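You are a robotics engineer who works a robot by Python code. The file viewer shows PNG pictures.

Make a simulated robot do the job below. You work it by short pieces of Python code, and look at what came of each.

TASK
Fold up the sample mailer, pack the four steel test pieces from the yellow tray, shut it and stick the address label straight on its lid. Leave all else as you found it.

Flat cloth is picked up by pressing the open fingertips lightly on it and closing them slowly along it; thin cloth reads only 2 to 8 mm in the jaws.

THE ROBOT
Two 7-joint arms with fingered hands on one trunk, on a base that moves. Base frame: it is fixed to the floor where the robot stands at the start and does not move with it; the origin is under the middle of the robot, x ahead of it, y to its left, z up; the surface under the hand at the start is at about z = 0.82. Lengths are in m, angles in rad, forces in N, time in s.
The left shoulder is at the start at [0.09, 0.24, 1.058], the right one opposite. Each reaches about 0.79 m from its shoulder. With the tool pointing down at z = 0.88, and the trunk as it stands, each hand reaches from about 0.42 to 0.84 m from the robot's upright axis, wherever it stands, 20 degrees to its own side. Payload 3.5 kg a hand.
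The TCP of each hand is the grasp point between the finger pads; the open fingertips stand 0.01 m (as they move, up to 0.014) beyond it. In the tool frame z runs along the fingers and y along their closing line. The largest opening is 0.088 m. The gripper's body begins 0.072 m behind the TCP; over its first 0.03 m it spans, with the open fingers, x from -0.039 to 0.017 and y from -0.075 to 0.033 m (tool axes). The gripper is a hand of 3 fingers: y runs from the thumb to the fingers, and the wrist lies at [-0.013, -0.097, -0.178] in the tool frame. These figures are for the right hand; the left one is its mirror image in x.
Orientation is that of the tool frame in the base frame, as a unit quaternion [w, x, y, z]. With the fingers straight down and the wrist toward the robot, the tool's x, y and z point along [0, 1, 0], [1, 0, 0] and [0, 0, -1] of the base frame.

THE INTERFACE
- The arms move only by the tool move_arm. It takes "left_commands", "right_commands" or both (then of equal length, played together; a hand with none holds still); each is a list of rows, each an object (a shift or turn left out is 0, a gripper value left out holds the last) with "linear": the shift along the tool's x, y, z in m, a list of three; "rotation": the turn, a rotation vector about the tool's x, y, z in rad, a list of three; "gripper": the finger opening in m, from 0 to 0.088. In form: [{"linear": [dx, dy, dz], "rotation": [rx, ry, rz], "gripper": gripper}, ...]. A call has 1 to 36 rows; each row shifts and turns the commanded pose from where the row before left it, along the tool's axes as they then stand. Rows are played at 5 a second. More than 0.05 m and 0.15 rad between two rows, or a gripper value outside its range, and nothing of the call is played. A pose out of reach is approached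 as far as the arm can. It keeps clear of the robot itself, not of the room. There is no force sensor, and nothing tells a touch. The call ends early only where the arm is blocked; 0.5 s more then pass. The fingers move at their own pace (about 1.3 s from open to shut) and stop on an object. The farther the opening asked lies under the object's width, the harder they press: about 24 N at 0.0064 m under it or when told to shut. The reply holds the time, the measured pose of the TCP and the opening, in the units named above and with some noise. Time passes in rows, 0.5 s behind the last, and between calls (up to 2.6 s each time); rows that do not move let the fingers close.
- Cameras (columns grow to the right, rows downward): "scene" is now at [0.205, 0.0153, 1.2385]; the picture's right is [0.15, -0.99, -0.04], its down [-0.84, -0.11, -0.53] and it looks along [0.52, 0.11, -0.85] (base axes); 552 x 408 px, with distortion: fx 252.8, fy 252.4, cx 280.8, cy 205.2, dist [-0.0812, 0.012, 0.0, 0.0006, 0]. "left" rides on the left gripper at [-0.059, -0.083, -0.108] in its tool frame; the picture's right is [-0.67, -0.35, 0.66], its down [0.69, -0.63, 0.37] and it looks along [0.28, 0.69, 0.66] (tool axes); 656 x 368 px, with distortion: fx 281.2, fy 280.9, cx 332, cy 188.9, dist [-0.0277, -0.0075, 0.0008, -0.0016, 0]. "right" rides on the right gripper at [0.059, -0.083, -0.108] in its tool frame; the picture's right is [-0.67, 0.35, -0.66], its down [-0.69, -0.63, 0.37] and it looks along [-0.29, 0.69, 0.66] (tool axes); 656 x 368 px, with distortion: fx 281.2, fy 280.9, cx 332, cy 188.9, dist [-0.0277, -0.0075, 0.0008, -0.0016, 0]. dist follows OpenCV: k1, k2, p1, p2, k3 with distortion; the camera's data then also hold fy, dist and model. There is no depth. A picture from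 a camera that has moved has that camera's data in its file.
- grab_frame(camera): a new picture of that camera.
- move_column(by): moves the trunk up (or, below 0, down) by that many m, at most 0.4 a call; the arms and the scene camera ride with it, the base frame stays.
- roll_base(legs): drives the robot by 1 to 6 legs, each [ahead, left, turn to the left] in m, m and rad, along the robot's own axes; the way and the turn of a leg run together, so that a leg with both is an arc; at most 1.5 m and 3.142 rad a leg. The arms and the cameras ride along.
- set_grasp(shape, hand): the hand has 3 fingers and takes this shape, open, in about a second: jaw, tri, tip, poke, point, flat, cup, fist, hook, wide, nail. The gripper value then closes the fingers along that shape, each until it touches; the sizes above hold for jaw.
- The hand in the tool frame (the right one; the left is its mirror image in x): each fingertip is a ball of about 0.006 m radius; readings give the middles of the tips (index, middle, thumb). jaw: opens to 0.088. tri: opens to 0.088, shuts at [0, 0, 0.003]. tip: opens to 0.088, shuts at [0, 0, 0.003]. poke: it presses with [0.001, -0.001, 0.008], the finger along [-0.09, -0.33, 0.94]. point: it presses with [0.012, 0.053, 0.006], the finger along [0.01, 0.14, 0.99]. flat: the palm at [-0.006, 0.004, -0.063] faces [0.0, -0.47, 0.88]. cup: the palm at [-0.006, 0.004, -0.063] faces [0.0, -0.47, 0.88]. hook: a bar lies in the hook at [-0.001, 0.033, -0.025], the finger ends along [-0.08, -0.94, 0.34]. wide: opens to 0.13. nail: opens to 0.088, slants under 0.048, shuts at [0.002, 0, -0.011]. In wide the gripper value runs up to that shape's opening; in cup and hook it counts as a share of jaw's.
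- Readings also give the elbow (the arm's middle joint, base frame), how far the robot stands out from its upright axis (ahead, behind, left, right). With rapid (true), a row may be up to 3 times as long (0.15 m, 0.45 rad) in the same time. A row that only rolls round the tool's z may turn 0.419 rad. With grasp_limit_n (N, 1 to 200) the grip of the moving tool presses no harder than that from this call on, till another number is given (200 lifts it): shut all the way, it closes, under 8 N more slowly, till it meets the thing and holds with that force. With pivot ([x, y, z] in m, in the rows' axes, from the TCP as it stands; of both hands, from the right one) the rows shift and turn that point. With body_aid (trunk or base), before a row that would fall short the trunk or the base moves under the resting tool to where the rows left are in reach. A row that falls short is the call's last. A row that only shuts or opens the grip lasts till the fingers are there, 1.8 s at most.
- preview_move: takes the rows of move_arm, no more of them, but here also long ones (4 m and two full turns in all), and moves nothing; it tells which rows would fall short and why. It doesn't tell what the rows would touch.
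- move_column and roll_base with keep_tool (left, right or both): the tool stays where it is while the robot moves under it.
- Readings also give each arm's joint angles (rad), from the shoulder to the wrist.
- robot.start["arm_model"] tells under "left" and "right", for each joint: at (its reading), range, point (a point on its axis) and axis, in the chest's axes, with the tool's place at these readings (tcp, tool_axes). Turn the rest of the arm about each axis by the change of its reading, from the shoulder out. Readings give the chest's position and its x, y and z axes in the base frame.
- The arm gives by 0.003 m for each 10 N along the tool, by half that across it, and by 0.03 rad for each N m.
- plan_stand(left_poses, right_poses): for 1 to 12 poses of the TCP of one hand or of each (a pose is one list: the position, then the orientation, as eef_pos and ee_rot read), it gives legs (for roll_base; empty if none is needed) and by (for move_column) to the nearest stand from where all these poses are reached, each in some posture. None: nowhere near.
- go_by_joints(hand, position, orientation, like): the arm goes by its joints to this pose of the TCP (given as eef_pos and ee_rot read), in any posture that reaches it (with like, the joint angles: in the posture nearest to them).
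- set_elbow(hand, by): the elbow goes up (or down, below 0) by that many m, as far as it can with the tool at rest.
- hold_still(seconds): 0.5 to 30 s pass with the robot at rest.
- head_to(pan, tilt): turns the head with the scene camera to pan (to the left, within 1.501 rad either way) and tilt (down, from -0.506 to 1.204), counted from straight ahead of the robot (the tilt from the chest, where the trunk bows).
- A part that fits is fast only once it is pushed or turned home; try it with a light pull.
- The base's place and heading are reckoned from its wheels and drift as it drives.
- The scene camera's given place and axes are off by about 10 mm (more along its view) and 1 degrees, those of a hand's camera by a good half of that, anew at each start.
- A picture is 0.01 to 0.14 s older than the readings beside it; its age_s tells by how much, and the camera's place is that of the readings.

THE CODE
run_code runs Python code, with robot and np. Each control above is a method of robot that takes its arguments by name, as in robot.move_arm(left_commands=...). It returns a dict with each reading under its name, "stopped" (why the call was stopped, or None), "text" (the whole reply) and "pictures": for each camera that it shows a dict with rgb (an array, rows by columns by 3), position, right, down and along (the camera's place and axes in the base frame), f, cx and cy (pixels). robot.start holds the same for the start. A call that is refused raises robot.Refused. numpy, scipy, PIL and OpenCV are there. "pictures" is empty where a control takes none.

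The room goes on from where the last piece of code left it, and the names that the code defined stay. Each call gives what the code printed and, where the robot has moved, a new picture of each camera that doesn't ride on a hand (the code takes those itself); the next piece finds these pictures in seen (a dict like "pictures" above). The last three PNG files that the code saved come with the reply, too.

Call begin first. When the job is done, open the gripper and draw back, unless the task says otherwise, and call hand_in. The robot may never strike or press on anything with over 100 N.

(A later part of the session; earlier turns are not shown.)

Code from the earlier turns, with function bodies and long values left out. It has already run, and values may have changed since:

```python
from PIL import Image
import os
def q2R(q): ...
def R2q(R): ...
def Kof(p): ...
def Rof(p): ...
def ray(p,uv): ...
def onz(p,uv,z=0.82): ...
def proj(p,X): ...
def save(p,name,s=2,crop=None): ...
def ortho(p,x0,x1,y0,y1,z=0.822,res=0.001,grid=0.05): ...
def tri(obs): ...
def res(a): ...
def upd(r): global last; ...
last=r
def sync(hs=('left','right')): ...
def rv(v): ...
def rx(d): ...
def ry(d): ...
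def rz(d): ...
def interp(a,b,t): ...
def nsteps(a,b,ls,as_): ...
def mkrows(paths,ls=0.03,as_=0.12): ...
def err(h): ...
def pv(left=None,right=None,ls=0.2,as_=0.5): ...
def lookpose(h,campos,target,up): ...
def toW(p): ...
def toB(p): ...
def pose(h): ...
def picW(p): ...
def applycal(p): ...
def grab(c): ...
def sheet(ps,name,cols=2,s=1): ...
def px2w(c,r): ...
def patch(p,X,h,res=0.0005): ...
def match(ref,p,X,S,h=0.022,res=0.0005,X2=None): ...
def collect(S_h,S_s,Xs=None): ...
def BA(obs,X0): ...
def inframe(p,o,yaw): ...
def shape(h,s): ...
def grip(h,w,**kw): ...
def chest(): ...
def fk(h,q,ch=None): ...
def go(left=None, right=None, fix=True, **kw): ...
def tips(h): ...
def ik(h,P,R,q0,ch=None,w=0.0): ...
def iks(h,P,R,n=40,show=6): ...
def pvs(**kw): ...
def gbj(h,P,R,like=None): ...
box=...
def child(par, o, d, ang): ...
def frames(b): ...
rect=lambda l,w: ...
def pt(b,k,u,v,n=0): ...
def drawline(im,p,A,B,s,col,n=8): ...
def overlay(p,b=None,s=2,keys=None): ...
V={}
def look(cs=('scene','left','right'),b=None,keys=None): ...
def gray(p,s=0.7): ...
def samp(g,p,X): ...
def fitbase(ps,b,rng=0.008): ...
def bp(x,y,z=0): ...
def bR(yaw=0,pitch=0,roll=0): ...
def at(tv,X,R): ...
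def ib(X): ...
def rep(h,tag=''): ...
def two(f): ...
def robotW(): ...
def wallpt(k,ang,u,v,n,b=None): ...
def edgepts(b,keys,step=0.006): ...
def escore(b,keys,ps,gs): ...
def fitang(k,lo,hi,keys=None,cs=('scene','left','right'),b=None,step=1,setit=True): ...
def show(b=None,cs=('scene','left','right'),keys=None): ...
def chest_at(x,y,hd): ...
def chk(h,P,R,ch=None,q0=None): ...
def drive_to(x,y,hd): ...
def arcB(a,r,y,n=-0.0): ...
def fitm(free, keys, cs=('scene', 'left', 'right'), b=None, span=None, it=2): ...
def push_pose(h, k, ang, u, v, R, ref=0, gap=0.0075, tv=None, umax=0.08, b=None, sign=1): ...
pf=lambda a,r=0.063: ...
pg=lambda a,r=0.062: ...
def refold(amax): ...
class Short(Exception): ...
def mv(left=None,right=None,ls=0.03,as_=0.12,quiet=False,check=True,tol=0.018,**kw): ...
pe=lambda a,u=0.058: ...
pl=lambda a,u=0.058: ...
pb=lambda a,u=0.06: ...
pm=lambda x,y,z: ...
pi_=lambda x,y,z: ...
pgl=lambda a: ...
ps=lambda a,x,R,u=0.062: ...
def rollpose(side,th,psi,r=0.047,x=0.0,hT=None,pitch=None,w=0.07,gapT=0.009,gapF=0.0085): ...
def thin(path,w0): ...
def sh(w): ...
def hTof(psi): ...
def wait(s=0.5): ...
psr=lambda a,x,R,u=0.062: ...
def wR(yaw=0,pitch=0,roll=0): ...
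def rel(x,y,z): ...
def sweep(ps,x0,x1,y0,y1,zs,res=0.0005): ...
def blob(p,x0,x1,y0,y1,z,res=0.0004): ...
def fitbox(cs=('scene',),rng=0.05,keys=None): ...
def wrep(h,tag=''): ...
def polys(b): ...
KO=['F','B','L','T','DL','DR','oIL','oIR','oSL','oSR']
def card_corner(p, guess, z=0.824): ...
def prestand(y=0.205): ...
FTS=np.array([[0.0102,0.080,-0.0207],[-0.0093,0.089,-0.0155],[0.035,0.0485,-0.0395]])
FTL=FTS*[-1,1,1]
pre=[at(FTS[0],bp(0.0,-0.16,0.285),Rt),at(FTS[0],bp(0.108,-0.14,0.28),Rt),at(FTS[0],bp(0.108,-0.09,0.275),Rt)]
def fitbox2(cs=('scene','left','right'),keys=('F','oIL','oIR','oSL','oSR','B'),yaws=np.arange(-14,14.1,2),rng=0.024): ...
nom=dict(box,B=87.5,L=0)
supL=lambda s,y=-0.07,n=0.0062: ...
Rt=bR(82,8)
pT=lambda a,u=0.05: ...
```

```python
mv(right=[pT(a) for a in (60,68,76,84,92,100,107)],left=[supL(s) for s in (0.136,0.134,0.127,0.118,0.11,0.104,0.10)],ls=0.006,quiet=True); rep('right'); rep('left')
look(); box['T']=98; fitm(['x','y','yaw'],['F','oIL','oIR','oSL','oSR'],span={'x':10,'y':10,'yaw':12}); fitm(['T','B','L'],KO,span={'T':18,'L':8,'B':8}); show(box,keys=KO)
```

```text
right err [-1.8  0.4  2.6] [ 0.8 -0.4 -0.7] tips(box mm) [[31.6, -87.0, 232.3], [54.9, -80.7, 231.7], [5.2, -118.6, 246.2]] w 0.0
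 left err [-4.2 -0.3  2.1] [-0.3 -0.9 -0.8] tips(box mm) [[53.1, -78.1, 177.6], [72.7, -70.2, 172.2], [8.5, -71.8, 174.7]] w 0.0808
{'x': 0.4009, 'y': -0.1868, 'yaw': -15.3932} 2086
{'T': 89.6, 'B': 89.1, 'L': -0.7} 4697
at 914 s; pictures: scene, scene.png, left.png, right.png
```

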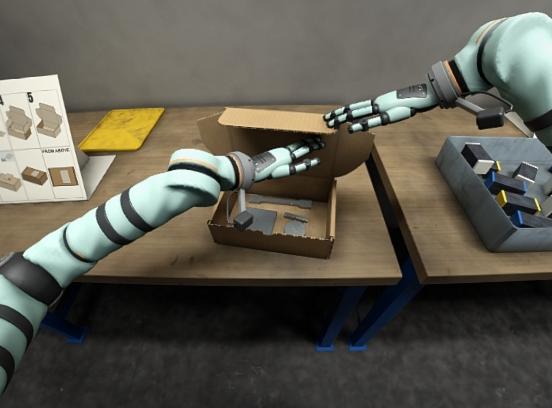

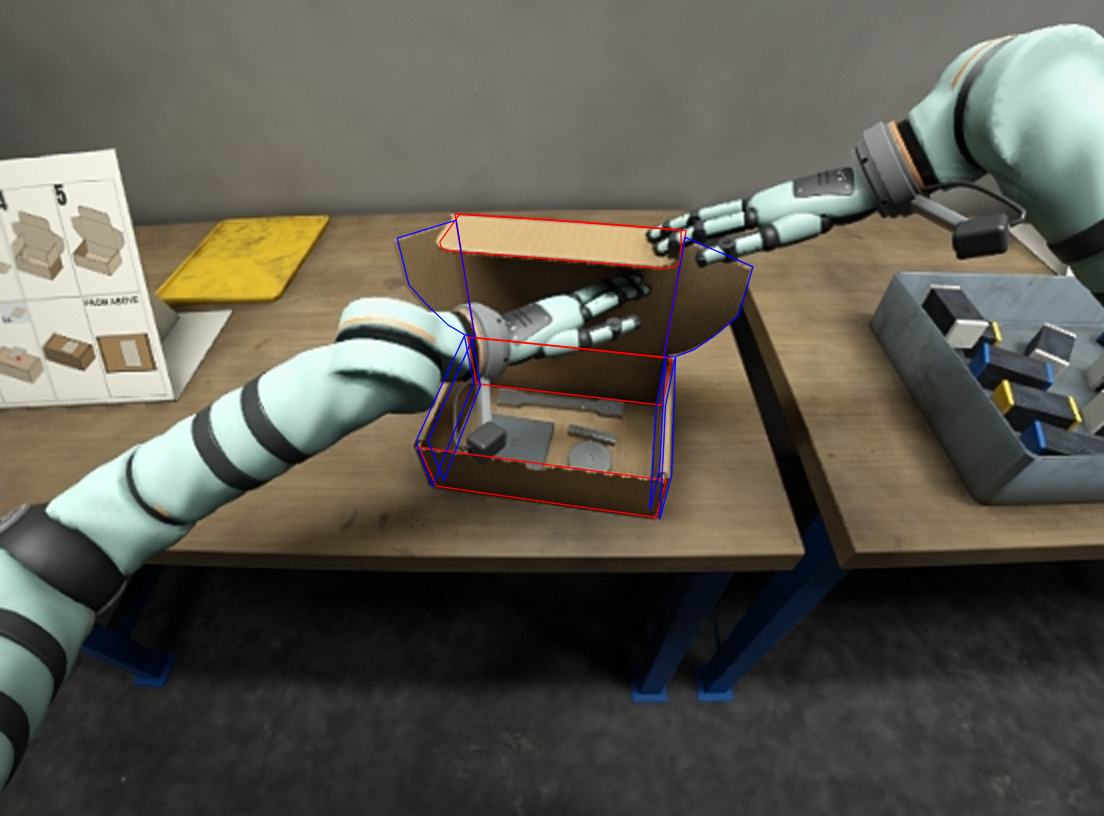

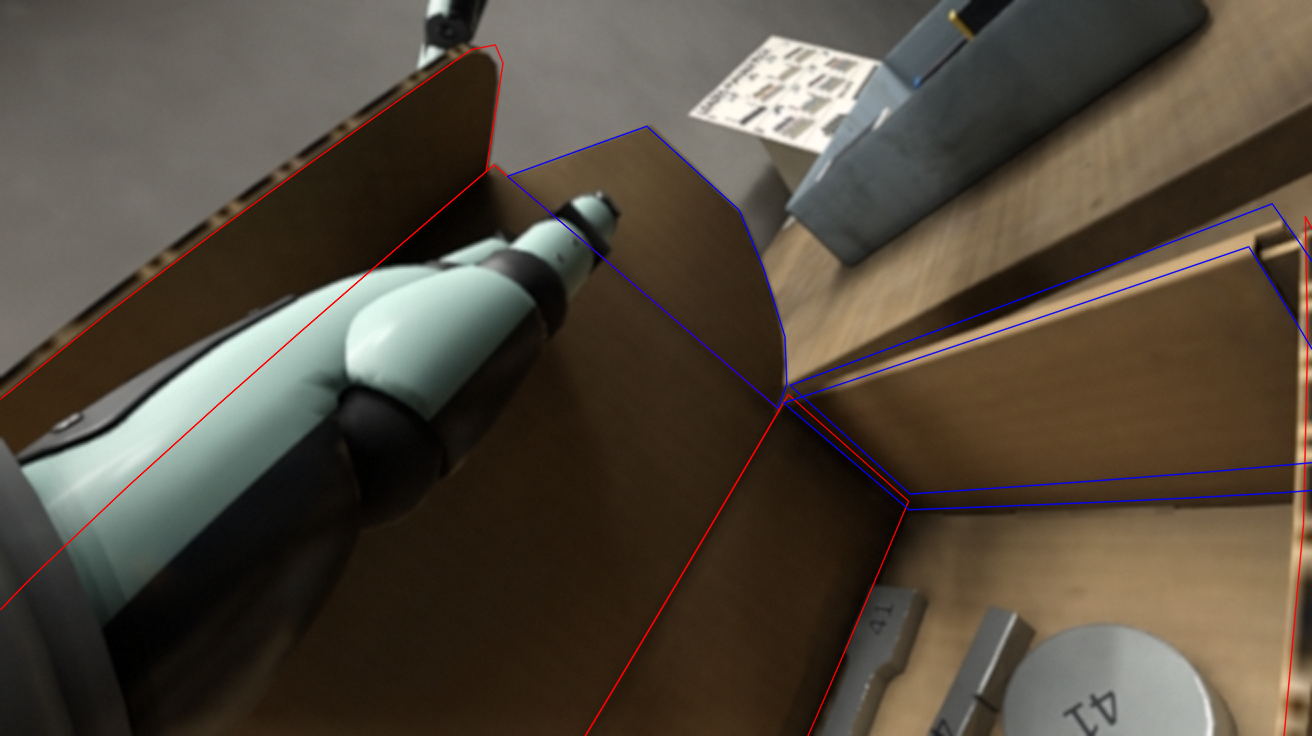

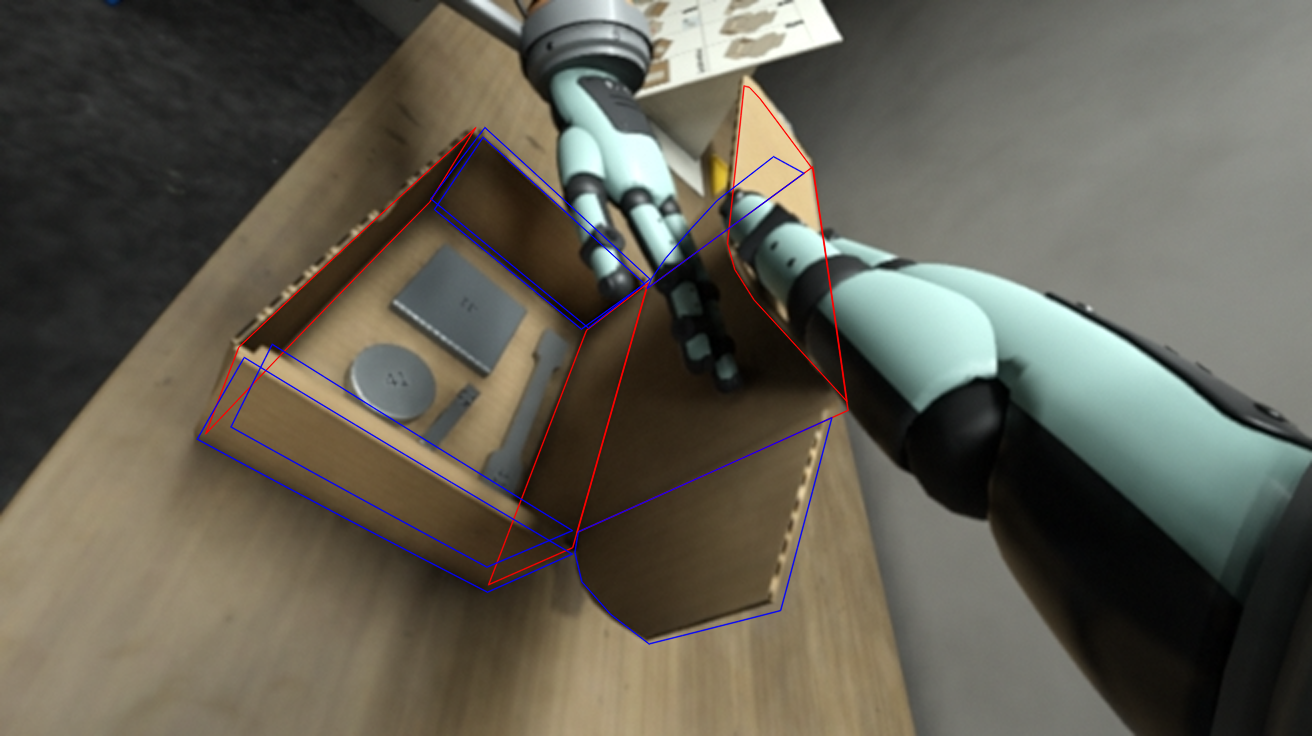

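```python
box['y']=-0.1852; box['x']=0.400; box['yaw']=-15.6; nom=dict(box,B=87.5,L=0)
mv(right=[pT(116)],ls=0.004,quiet=True); rep('right')
mv(right=[pT(a) for a in (100,85,70,55)]+[at(FTS[0],bp(0.07,-0.15,0.28),Rt)],ls=0.012,quiet=True)
def pD(side,a,b,u=0.056,s=0.095,yaw=None,gap=0.006):
    sg=1 if side=='R' else -1; yaw=yaw if yaw is not None else np.interp(a,[0,30,90],[82,76,50])
    return at((FTS if side=='R' else FTL)[0],pt(dict(b,**{'D'+side:a}),'D'+side,u,sg*s,-gap-0.0025),bR(sg*yaw,8))
go(right=[at(FTS[0],bp(0.085,-0.215,0.26),Rt),at(FTS[0],bp(0.105,-0.205,0.175),Rt),at(FTS[0],bp(0.103,-0.163,0.171),Rt)]); rep('right')
mv(left=[supL(0.10,y=-0.07,n=0.011),supL(0.10,y=-0.088,n=0.011),supL(0.10,y=-0.088)],ls=0.008,quiet=True); rep('left')
look(); box['T']=62; fitm(['T','B','L'],KO,span={'T':18,'L':8,'B':8}); show(box,keys=KO)
```

```text
right err [-0.4  0.3  3.1] [ 1.  -0.8 -0.6] tips(box mm) [[33.9, -88.2, 225.2], [54.9, -80.2, 226.8], [5.5, -118.5, 241.3]] w 0.0
right at [ 0.4327 -0.4454  0.9639] err mm [-1.1 -1.5  0. ] deg [-0.1  0.2 -0.2] grip 0.0
 right err [-1.1 -1.5  0. ] [-0.1  0.2 -0.2] tips(box mm) [[103.3, -163.2, 171.5], [122.6, -158.0, 167.2], [75.2, -195.5, 185.6]] w 0.0
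 left err [-1.9 -0.4  2.1] [-0.  -0.1 -0.5] tips(box mm) [[56.9, -95.1, 177.0], [76.7, -89.5, 177.3], [12.2, -89.1, 174.9]] w 0.0808
{'T': 62.7, 'B': 87.7, 'L': -1.4} 3991
at 922 s; pictures: scene, scene.png, left.png, right.png
```

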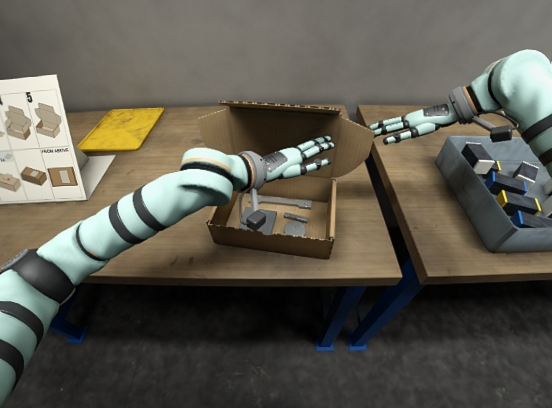

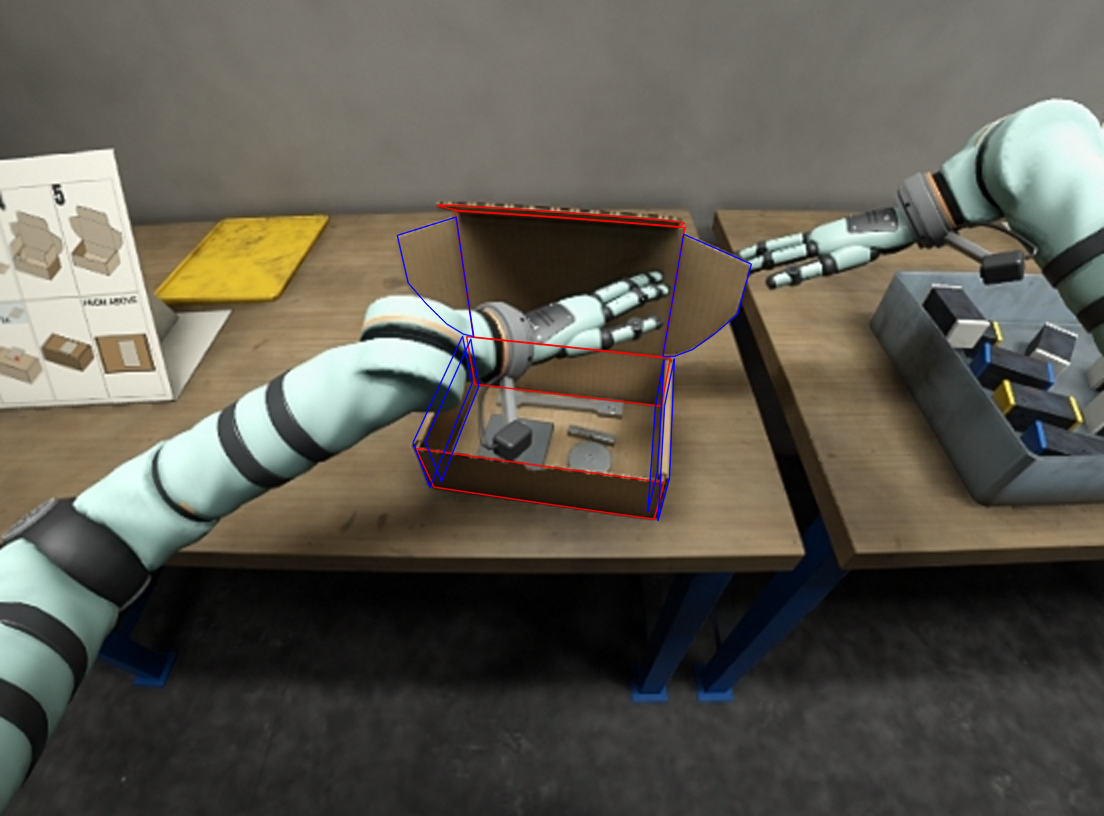

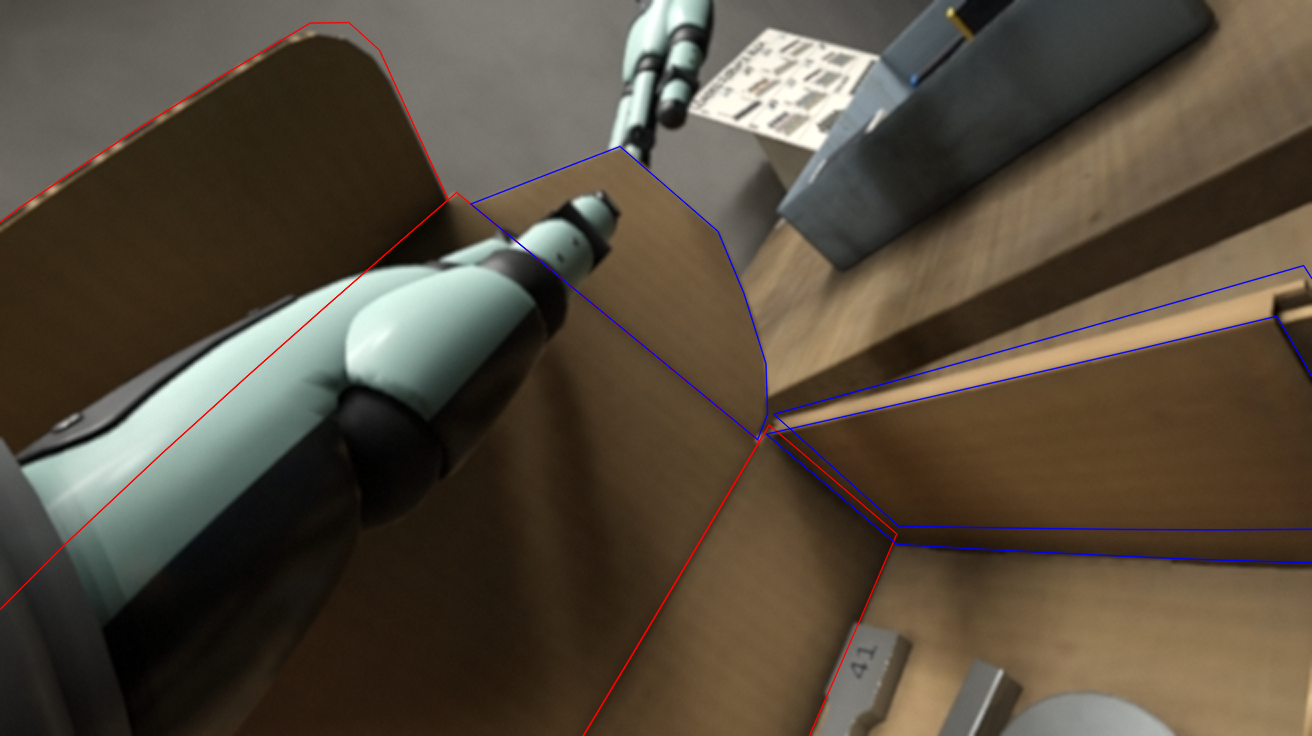

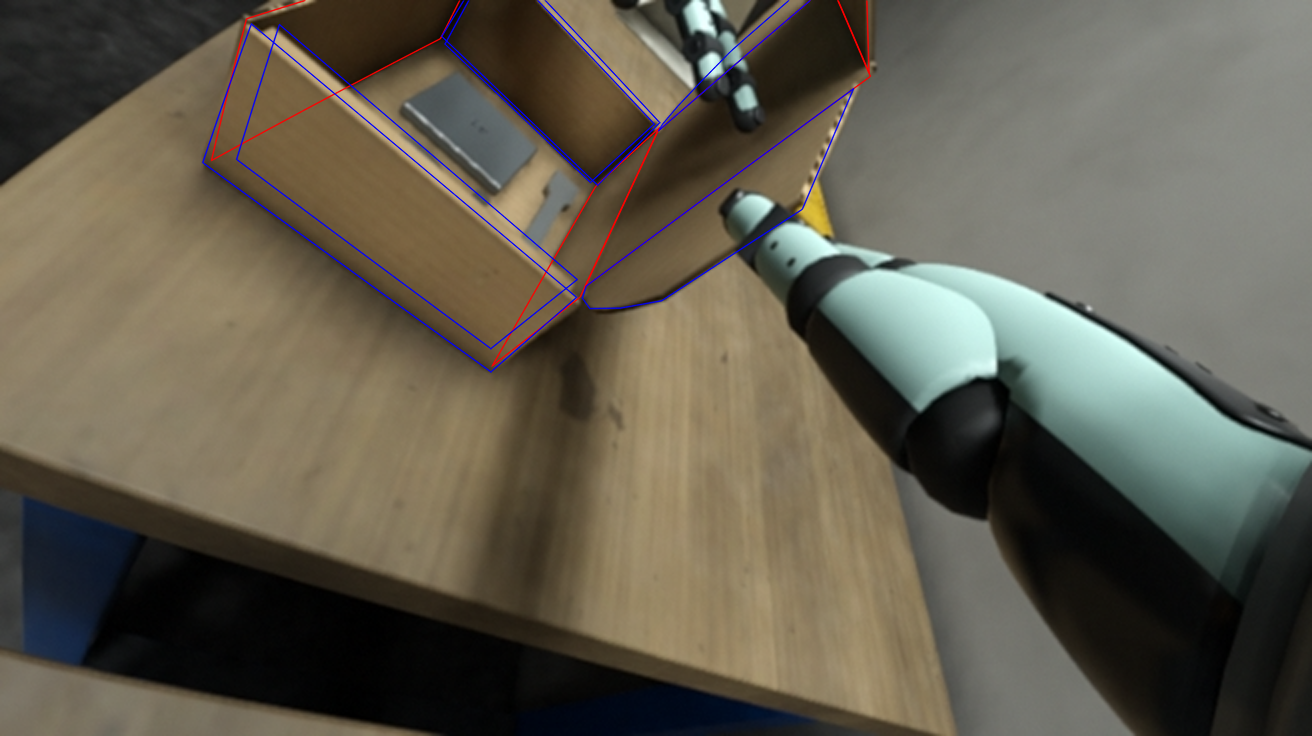

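```python
mv(right=[pD('R',a,nom) for a in (-4,4,12,20,28,36,44,52,60,66)],ls=0.006,quiet=True); rep('right'); rep('left')
look(); box['DR']=58; fitm(['x','y','yaw'],['F','oIL','oIR','oSL','oSR'],span={'x':10,'y':10,'yaw':16}); fitm(['DR','B','L','T'],KO,span={'DR':18,'L':8,'B':8}); show(box,keys=KO)
```

```text
right err [-0.  -2.4 -1. ] [0.3 0.2 0.2] tips(box mm) [[36.7, -139.8, 171.3], [58.8, -141.2, 167.3], [1.1, -159.5, 185.7]] w 0.0
 left err [-2.  -0.2  1.6] [-0.  -0.2 -0.4] tips(box mm) [[56.6, -95.0, 176.5], [76.0, -87.3, 179.4], [11.9, -89.0, 174.3]] w 0.0808
{'x': 0.4007, 'y': -0.1852, 'yaw': -15.85} 1874
{'DR': 62.2, 'B': 89.1, 'L': -2.1, 'T': 64.8} 4006
at 927 s; pictures: scene, scene.png, left.png, right.png
```

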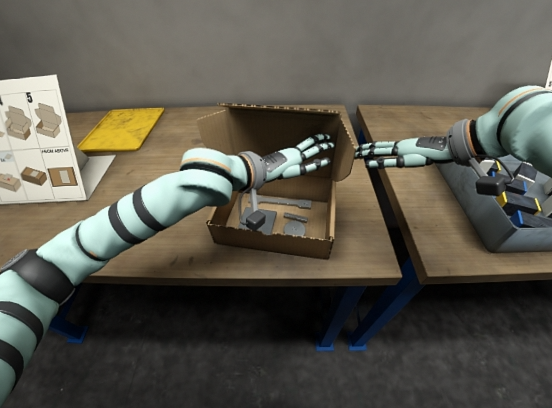

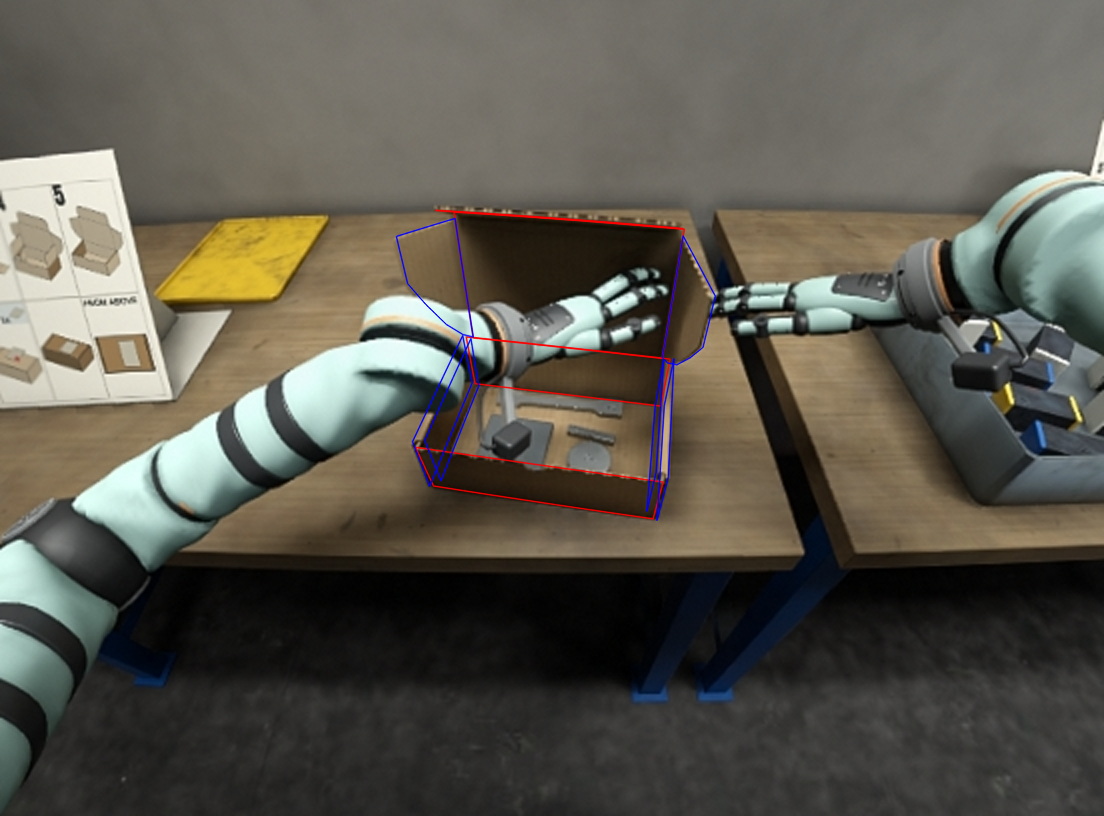

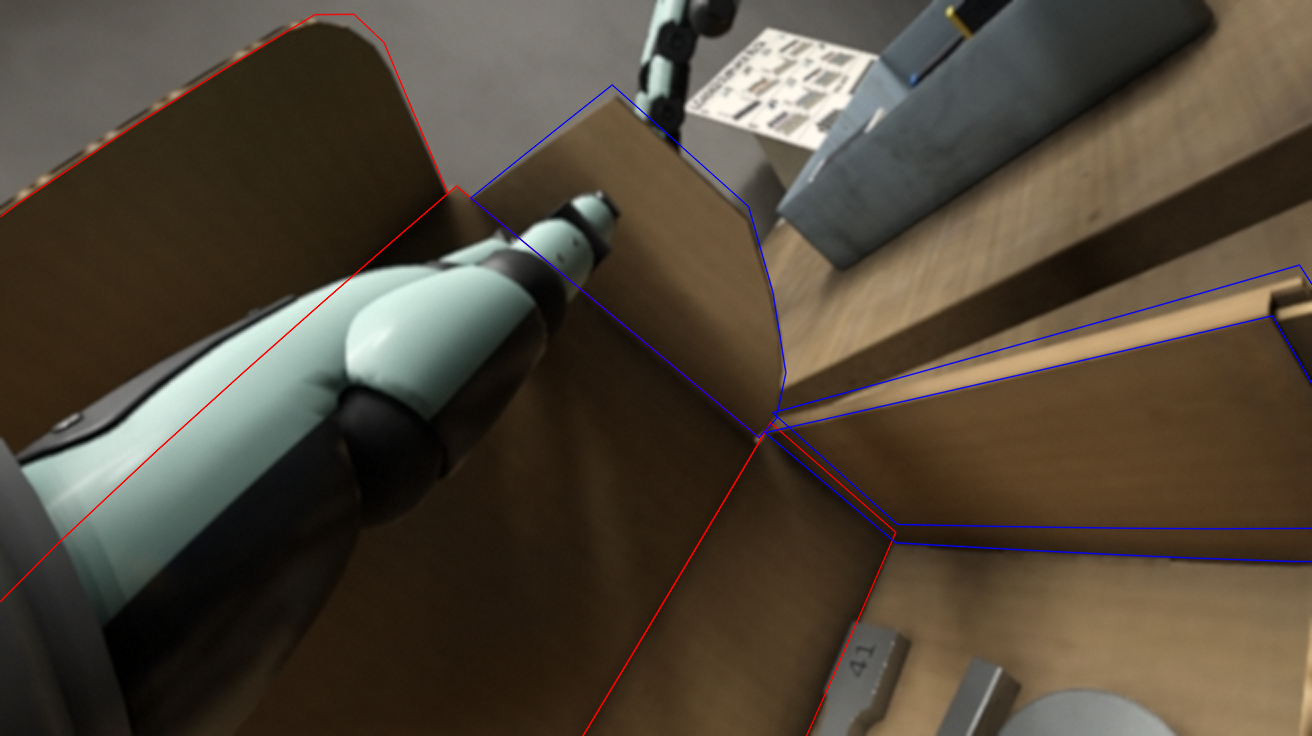

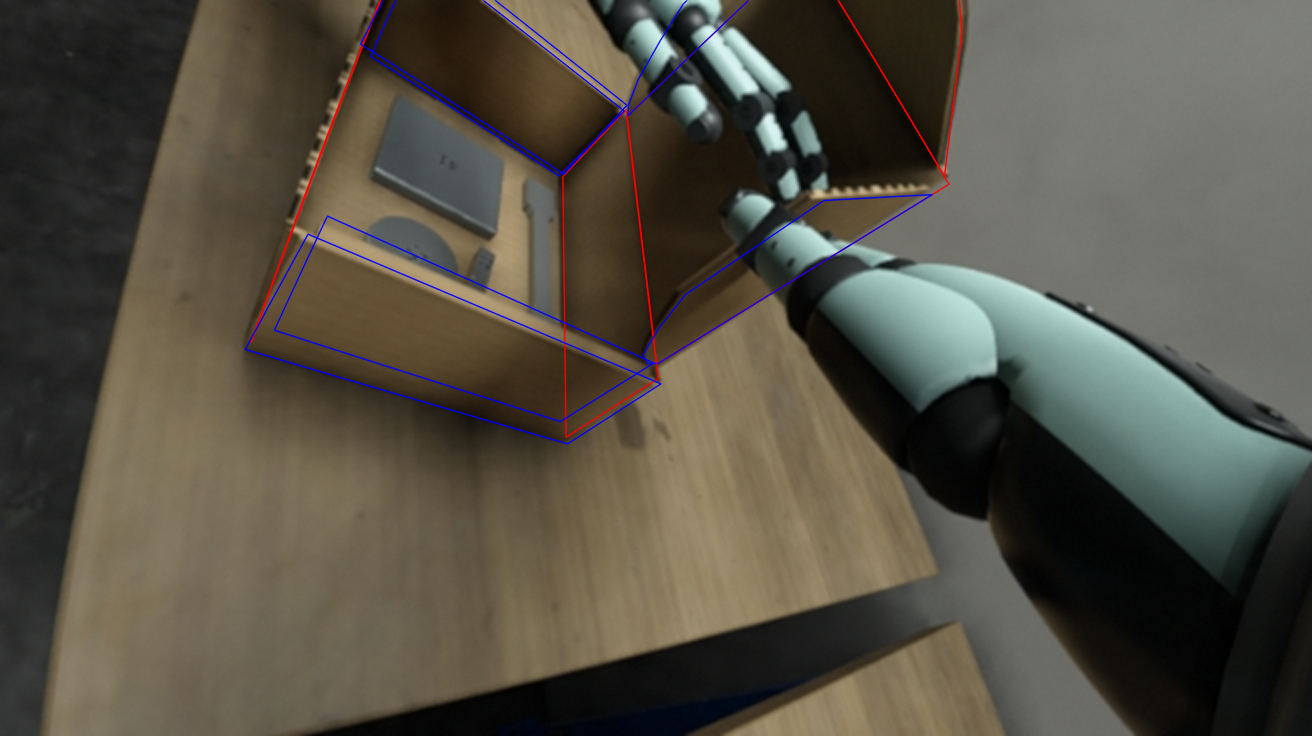

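```python
mv(right=[pD('R',a,nom) for a in (72,79,86,93,100)],left=[supL(0.10,y=y) for y in (-0.082,-0.074,-0.066,-0.06,-0.055)],ls=0.006,quiet=True); rep('right'); rep('left')
look(); box['DR']=96; fitm(['x','y','yaw'],['F','oIL','oIR','oSL','oSR'],span={'x':10,'y':10,'yaw':16}); fitm(['DR','B','L','T'],KO,span={'DR':18,'L':8,'B':8}); show(box,('right',),keys=KO); os.replace('right.png','a.png')
mv(right=[pD('R',a,nom,yaw=y) for a,y in ((88,50),(75,52),(62,55),(50,58))],ls=0.01,quiet=True)
mv(left=[supL(0.10,y=-0.05,n=0.03)],ls=0.01,quiet=True)
look(); box['DR']=62; fitm(['DR','B','L','T'],KO,span={'DR':24,'L':8,'B':8}); show(box,('scene','right'),keys=KO); Image.open('a.png').save('a.png')
```

```text
right err [-2.1 -1.8  0.4] [ 0.2 -0.   0.2] tips(box mm) [[27.2, -108.1, 172.8], [47.0, -113.1, 169.2], [-13.1, -120.6, 187.4]] w 0.0
 left err [-1.3 -0.7 -1. ] [-0.  -0.1 -0.2] tips(box mm) [[57.3, -61.9, 173.9], [77.1, -56.0, 175.1], [12.6, -56.1, 171.8]] w 0.0808
{'x': 0.4007, 'y': -0.1845, 'yaw': -15.1} 2039
{'DR': 98.8, 'B': 89.1, 'L': -2.8, 'T': 64.1} 4328
{'DR': 62.0, 'B': 88.4, 'L': -2.8, 'T': 63.4} 4136
at 933 s; pictures: scene, scene.png, right.png, a.png
```

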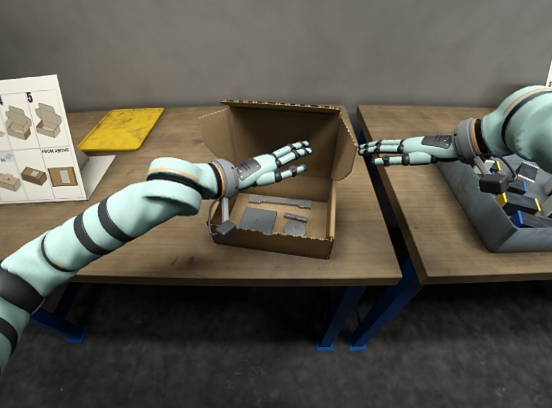

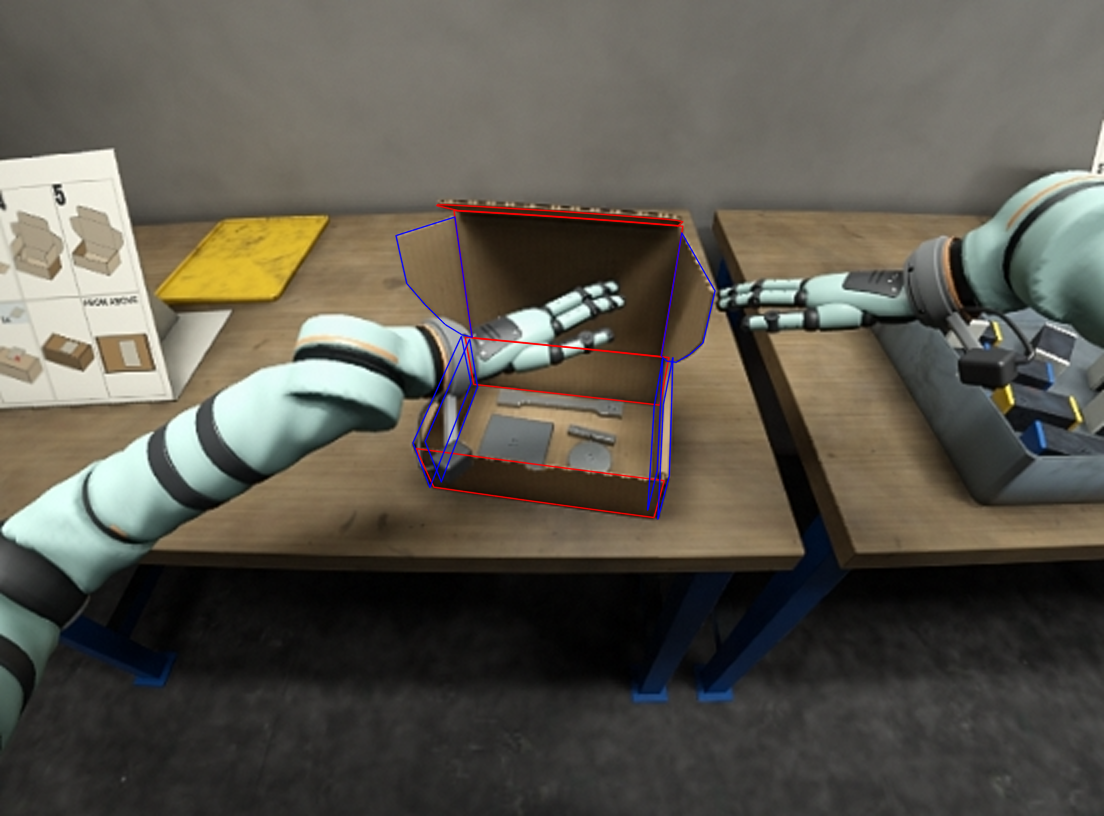

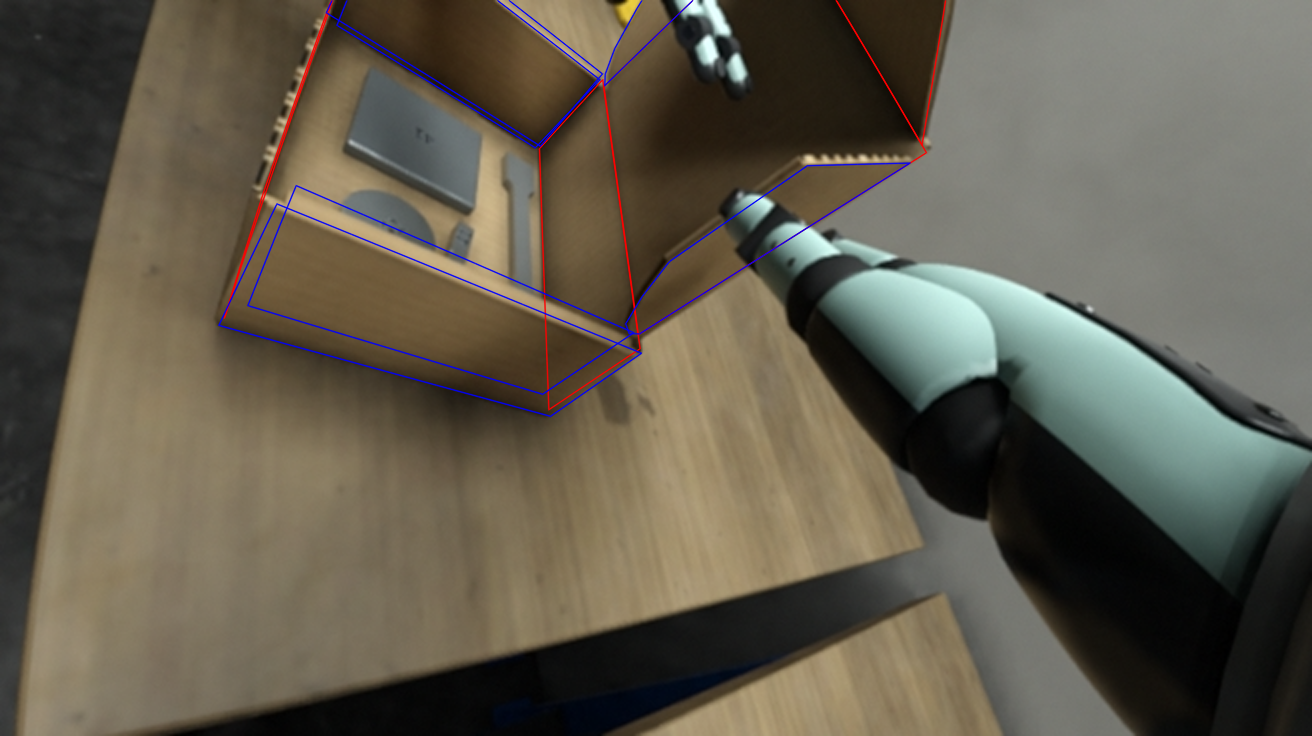

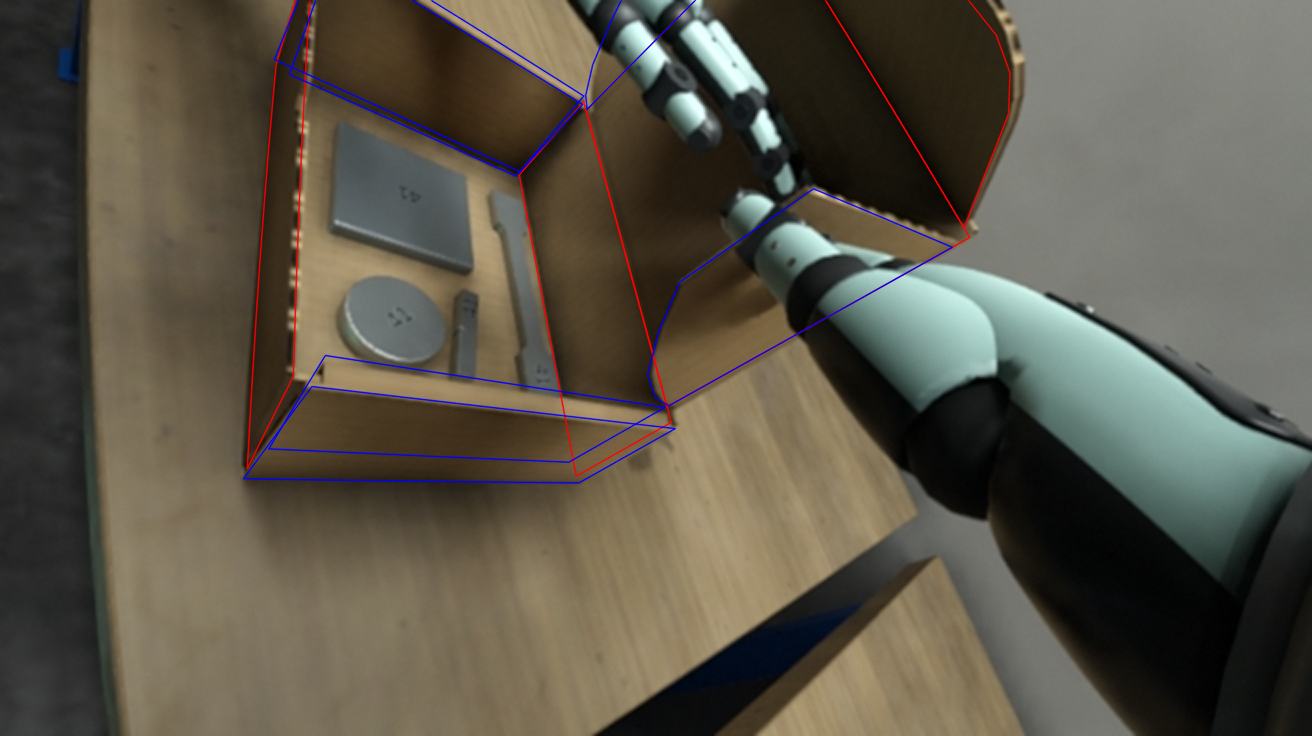

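```python
go(left=[at(FTL[1],bp(-0.04,0.03,0.175),bR(-45,30)),at(FTL[1],bp(-0.06,0.16,0.18),bR(-60,8))],right=[at(FTS[1],bp(0.0,-0.19,0.175),bR(62,8)),at(FTS[1],bp(-0.04,-0.18,0.18),bR(68,8))],quiet=True)
T_=bp(-0.56,0,0); o,h0=robotW(); print(T_,o,h0)
d=rz(-h0)@(T_*[1,1,0]-o); upd(robot.roll_base(legs=[[float(d[0]),float(d[1]),float(np.radians(box['yaw']-h0))]])); sync(); print(robotW(),ib(robotW()[0]))
go(left=(at(FTL[1],bp(-0.04,0.15,0.16),bR(-66,8))),right=(at(FTS[1],bp(-0.04,-0.15,0.16),bR(66,8))),quiet=True)
look(); fitbox2(yaws=np.arange(-3,3.1,1.5),rng=0.012); fitm(['x','y','yaw','B','F','L','T','DL','DR'],KO,it=3); show(box,keys=KO)
print(last['left_joint angles'],last['right_joint angles'])
```

```text
[-0.14   -0.0386  0.8245] [-0.16  -0.131  0.   ] -5.901465289847478
(array([-0.1277, -0.0387,  0.    ]), np.float64(-15.068790011940651)) [-0.5481  0.0031 -0.8245]
{'x': 0.4, 'y': -0.1826, 'yaw': -15.1} 3555
{'x': 0.4, 'y': -0.1826, 'yaw': -15.1, 'B': 87.7, 'F': 86.1, 'L': -2.8, 'T': 63.4, 'DL': 1.4, 'DR': 61.3} 5588
[0.969, 1.571, -0.592, 2.077, 2.292, -1.052, -0.195] [0.82, 1.431, -0.344, 2.054, 2.239, -1.26, -0.056]
at 940 s; pictures: scene, scene.png, left.png, right.png
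```

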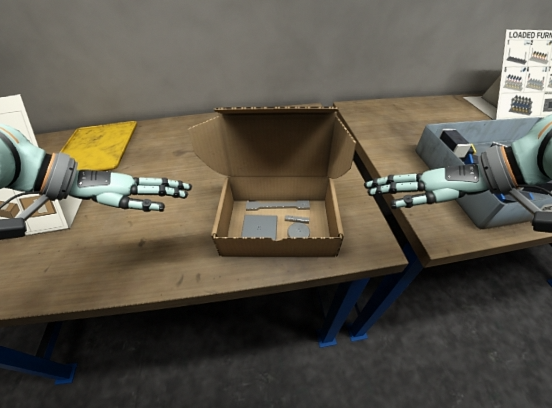

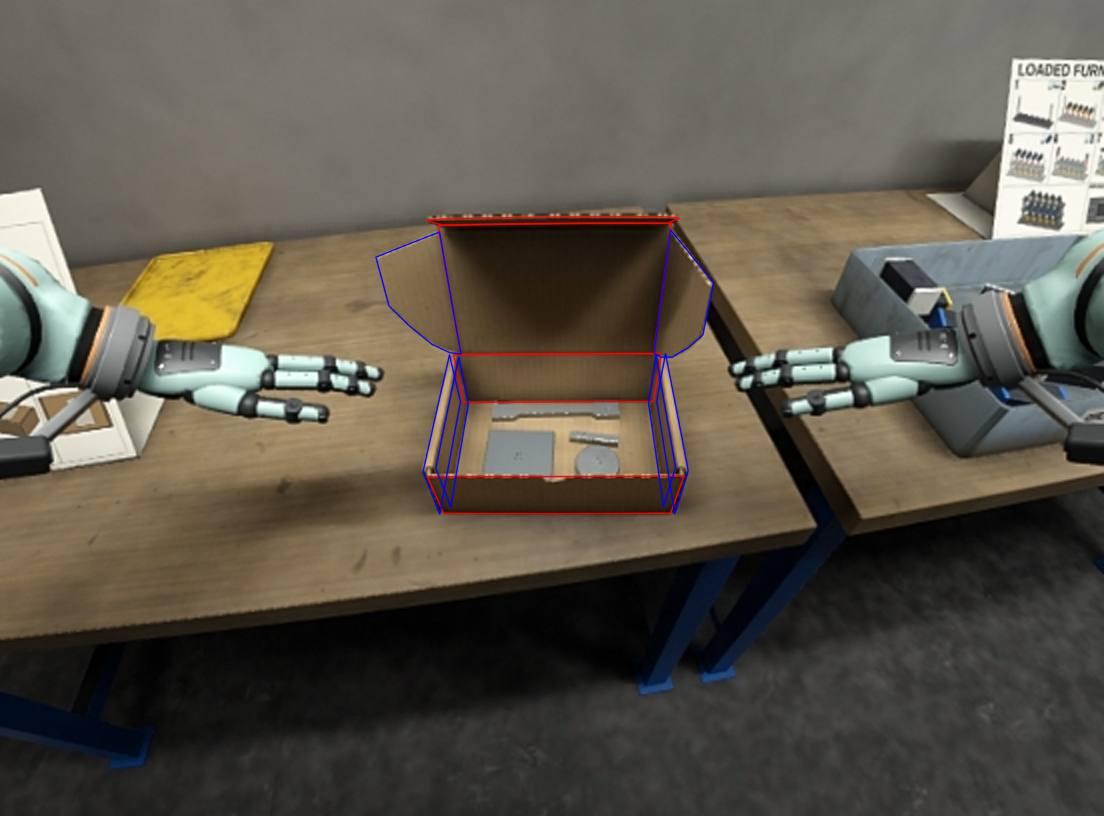

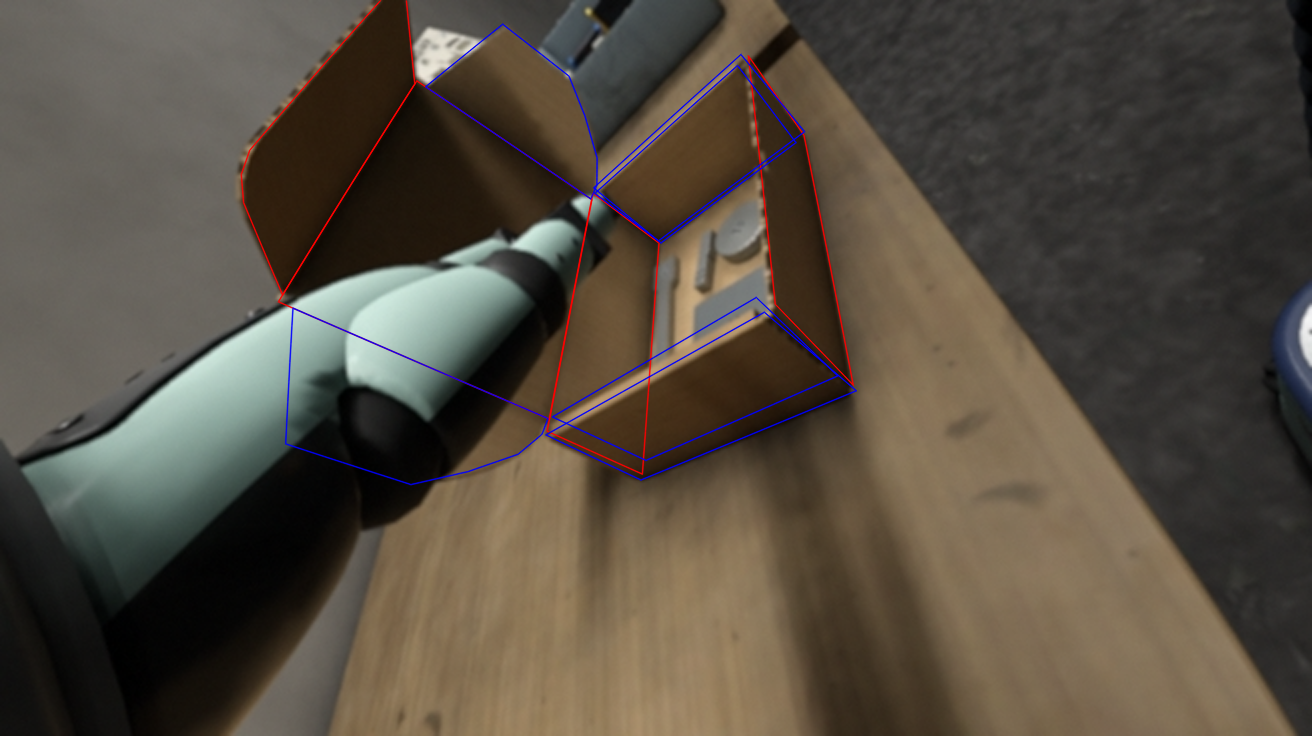

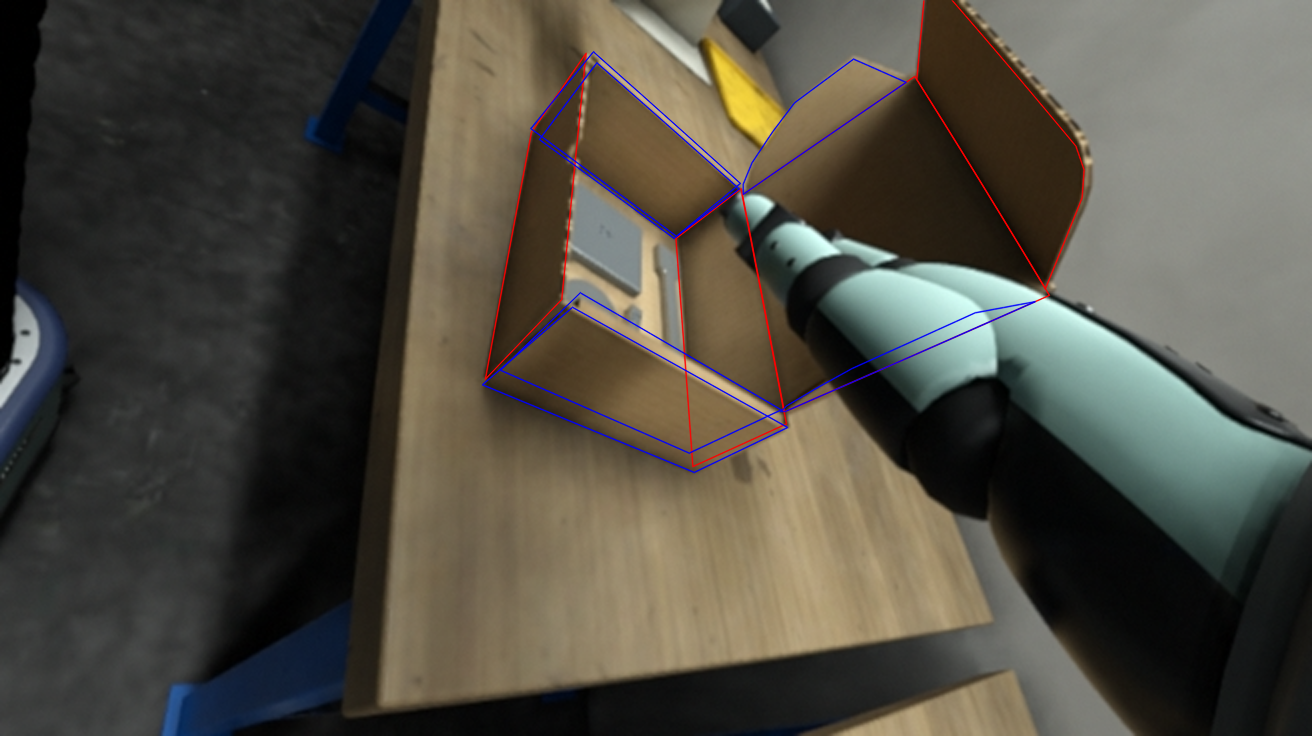

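```python
nom=dict(box,B=87.5,L=0)
supR=lambda s,y=0.07,n=0.0062:at(FTS[1],pt(nom,'L',s,y,n),bR(42,33))
Rtl=bR(-82,8)
go(left=[at(FTL[0],bp(0.0,0.215,0.175),bR(-75,8)),at(FTL[0],bp(0.108,0.205,0.175),Rtl),at(FTL[0],bp(0.106,0.163,0.171),Rtl)],quiet=True); rep('left'); print(toW(last['left_elbow']),last['left_joint angles'])
go(right=[at(FTS[1],bp(-0.04,0.0,0.175),bR(48,25)),supR(0.10,y=0.088,n=0.05),supR(0.10,y=0.088,n=0.012)],quiet=True); mv(right=supR(0.10,y=0.088),ls=0.004,quiet=True); rep('right')
mv(left=[pD('L',a,nom) for a in (-8,-3,4,12,20,28,36,44,52,60,66)],ls=0.006,quiet=True); rep('right'); rep('left')
look(); box['DL']=60; fitm(['x','y','yaw'],['F','oIL','oIR','oSL','oSR'],span={'x':10,'y':10,'yaw':16}); fitm(['DL','B','L','T'],KO,span={'DL':18,'L':8,'B':8}); show(box,keys=KO)
```

```text
left err [-1.6 -0.9  0.2] [-0.2  0.4  0.1] tips(box mm) [[106.7, 162.3, 172.3], [124.9, 155.1, 167.9], [76.5, 192.9, 186.1]] w 0.0808
[0.3199 0.2259 1.068 ] [1.48, 0.871, -0.663, 0.803, 2.506, -1.899, -0.572]
 right err [ 0.7  0.9 -0.3] [-0.1  0.1 -0.3] tips(box mm) [[59.7, 96.7, 174.3], [79.0, 89.3, 174.8], [15.8, 88.5, 172.6]] w 0.0805
 right err [ 0.5  1.4 -0.1] [-0.2 -0.2 -0.3] tips(box mm) [[59.1, 97.3, 174.6], [78.8, 89.3, 176.9], [15.2, 89.0, 172.8]] w 0.0805
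 left err [-0.8  0.7  0.8] [-0.3  0.4  0.2] tips(box mm) [[38.3, 136.7, 177.7], [57.6, 139.8, 169.1], [-1.3, 157.0, 187.3]] w 0.0808
{'x': 0.4, 'y': -0.1819, 'yaw': -15.85} 1895
{'DL': 67.7, 'B': 89.1, 'L': -2.1, 'T': 62.7} 4139
at 953 s; pictures: scene, scene.png, left.png, right.png
```

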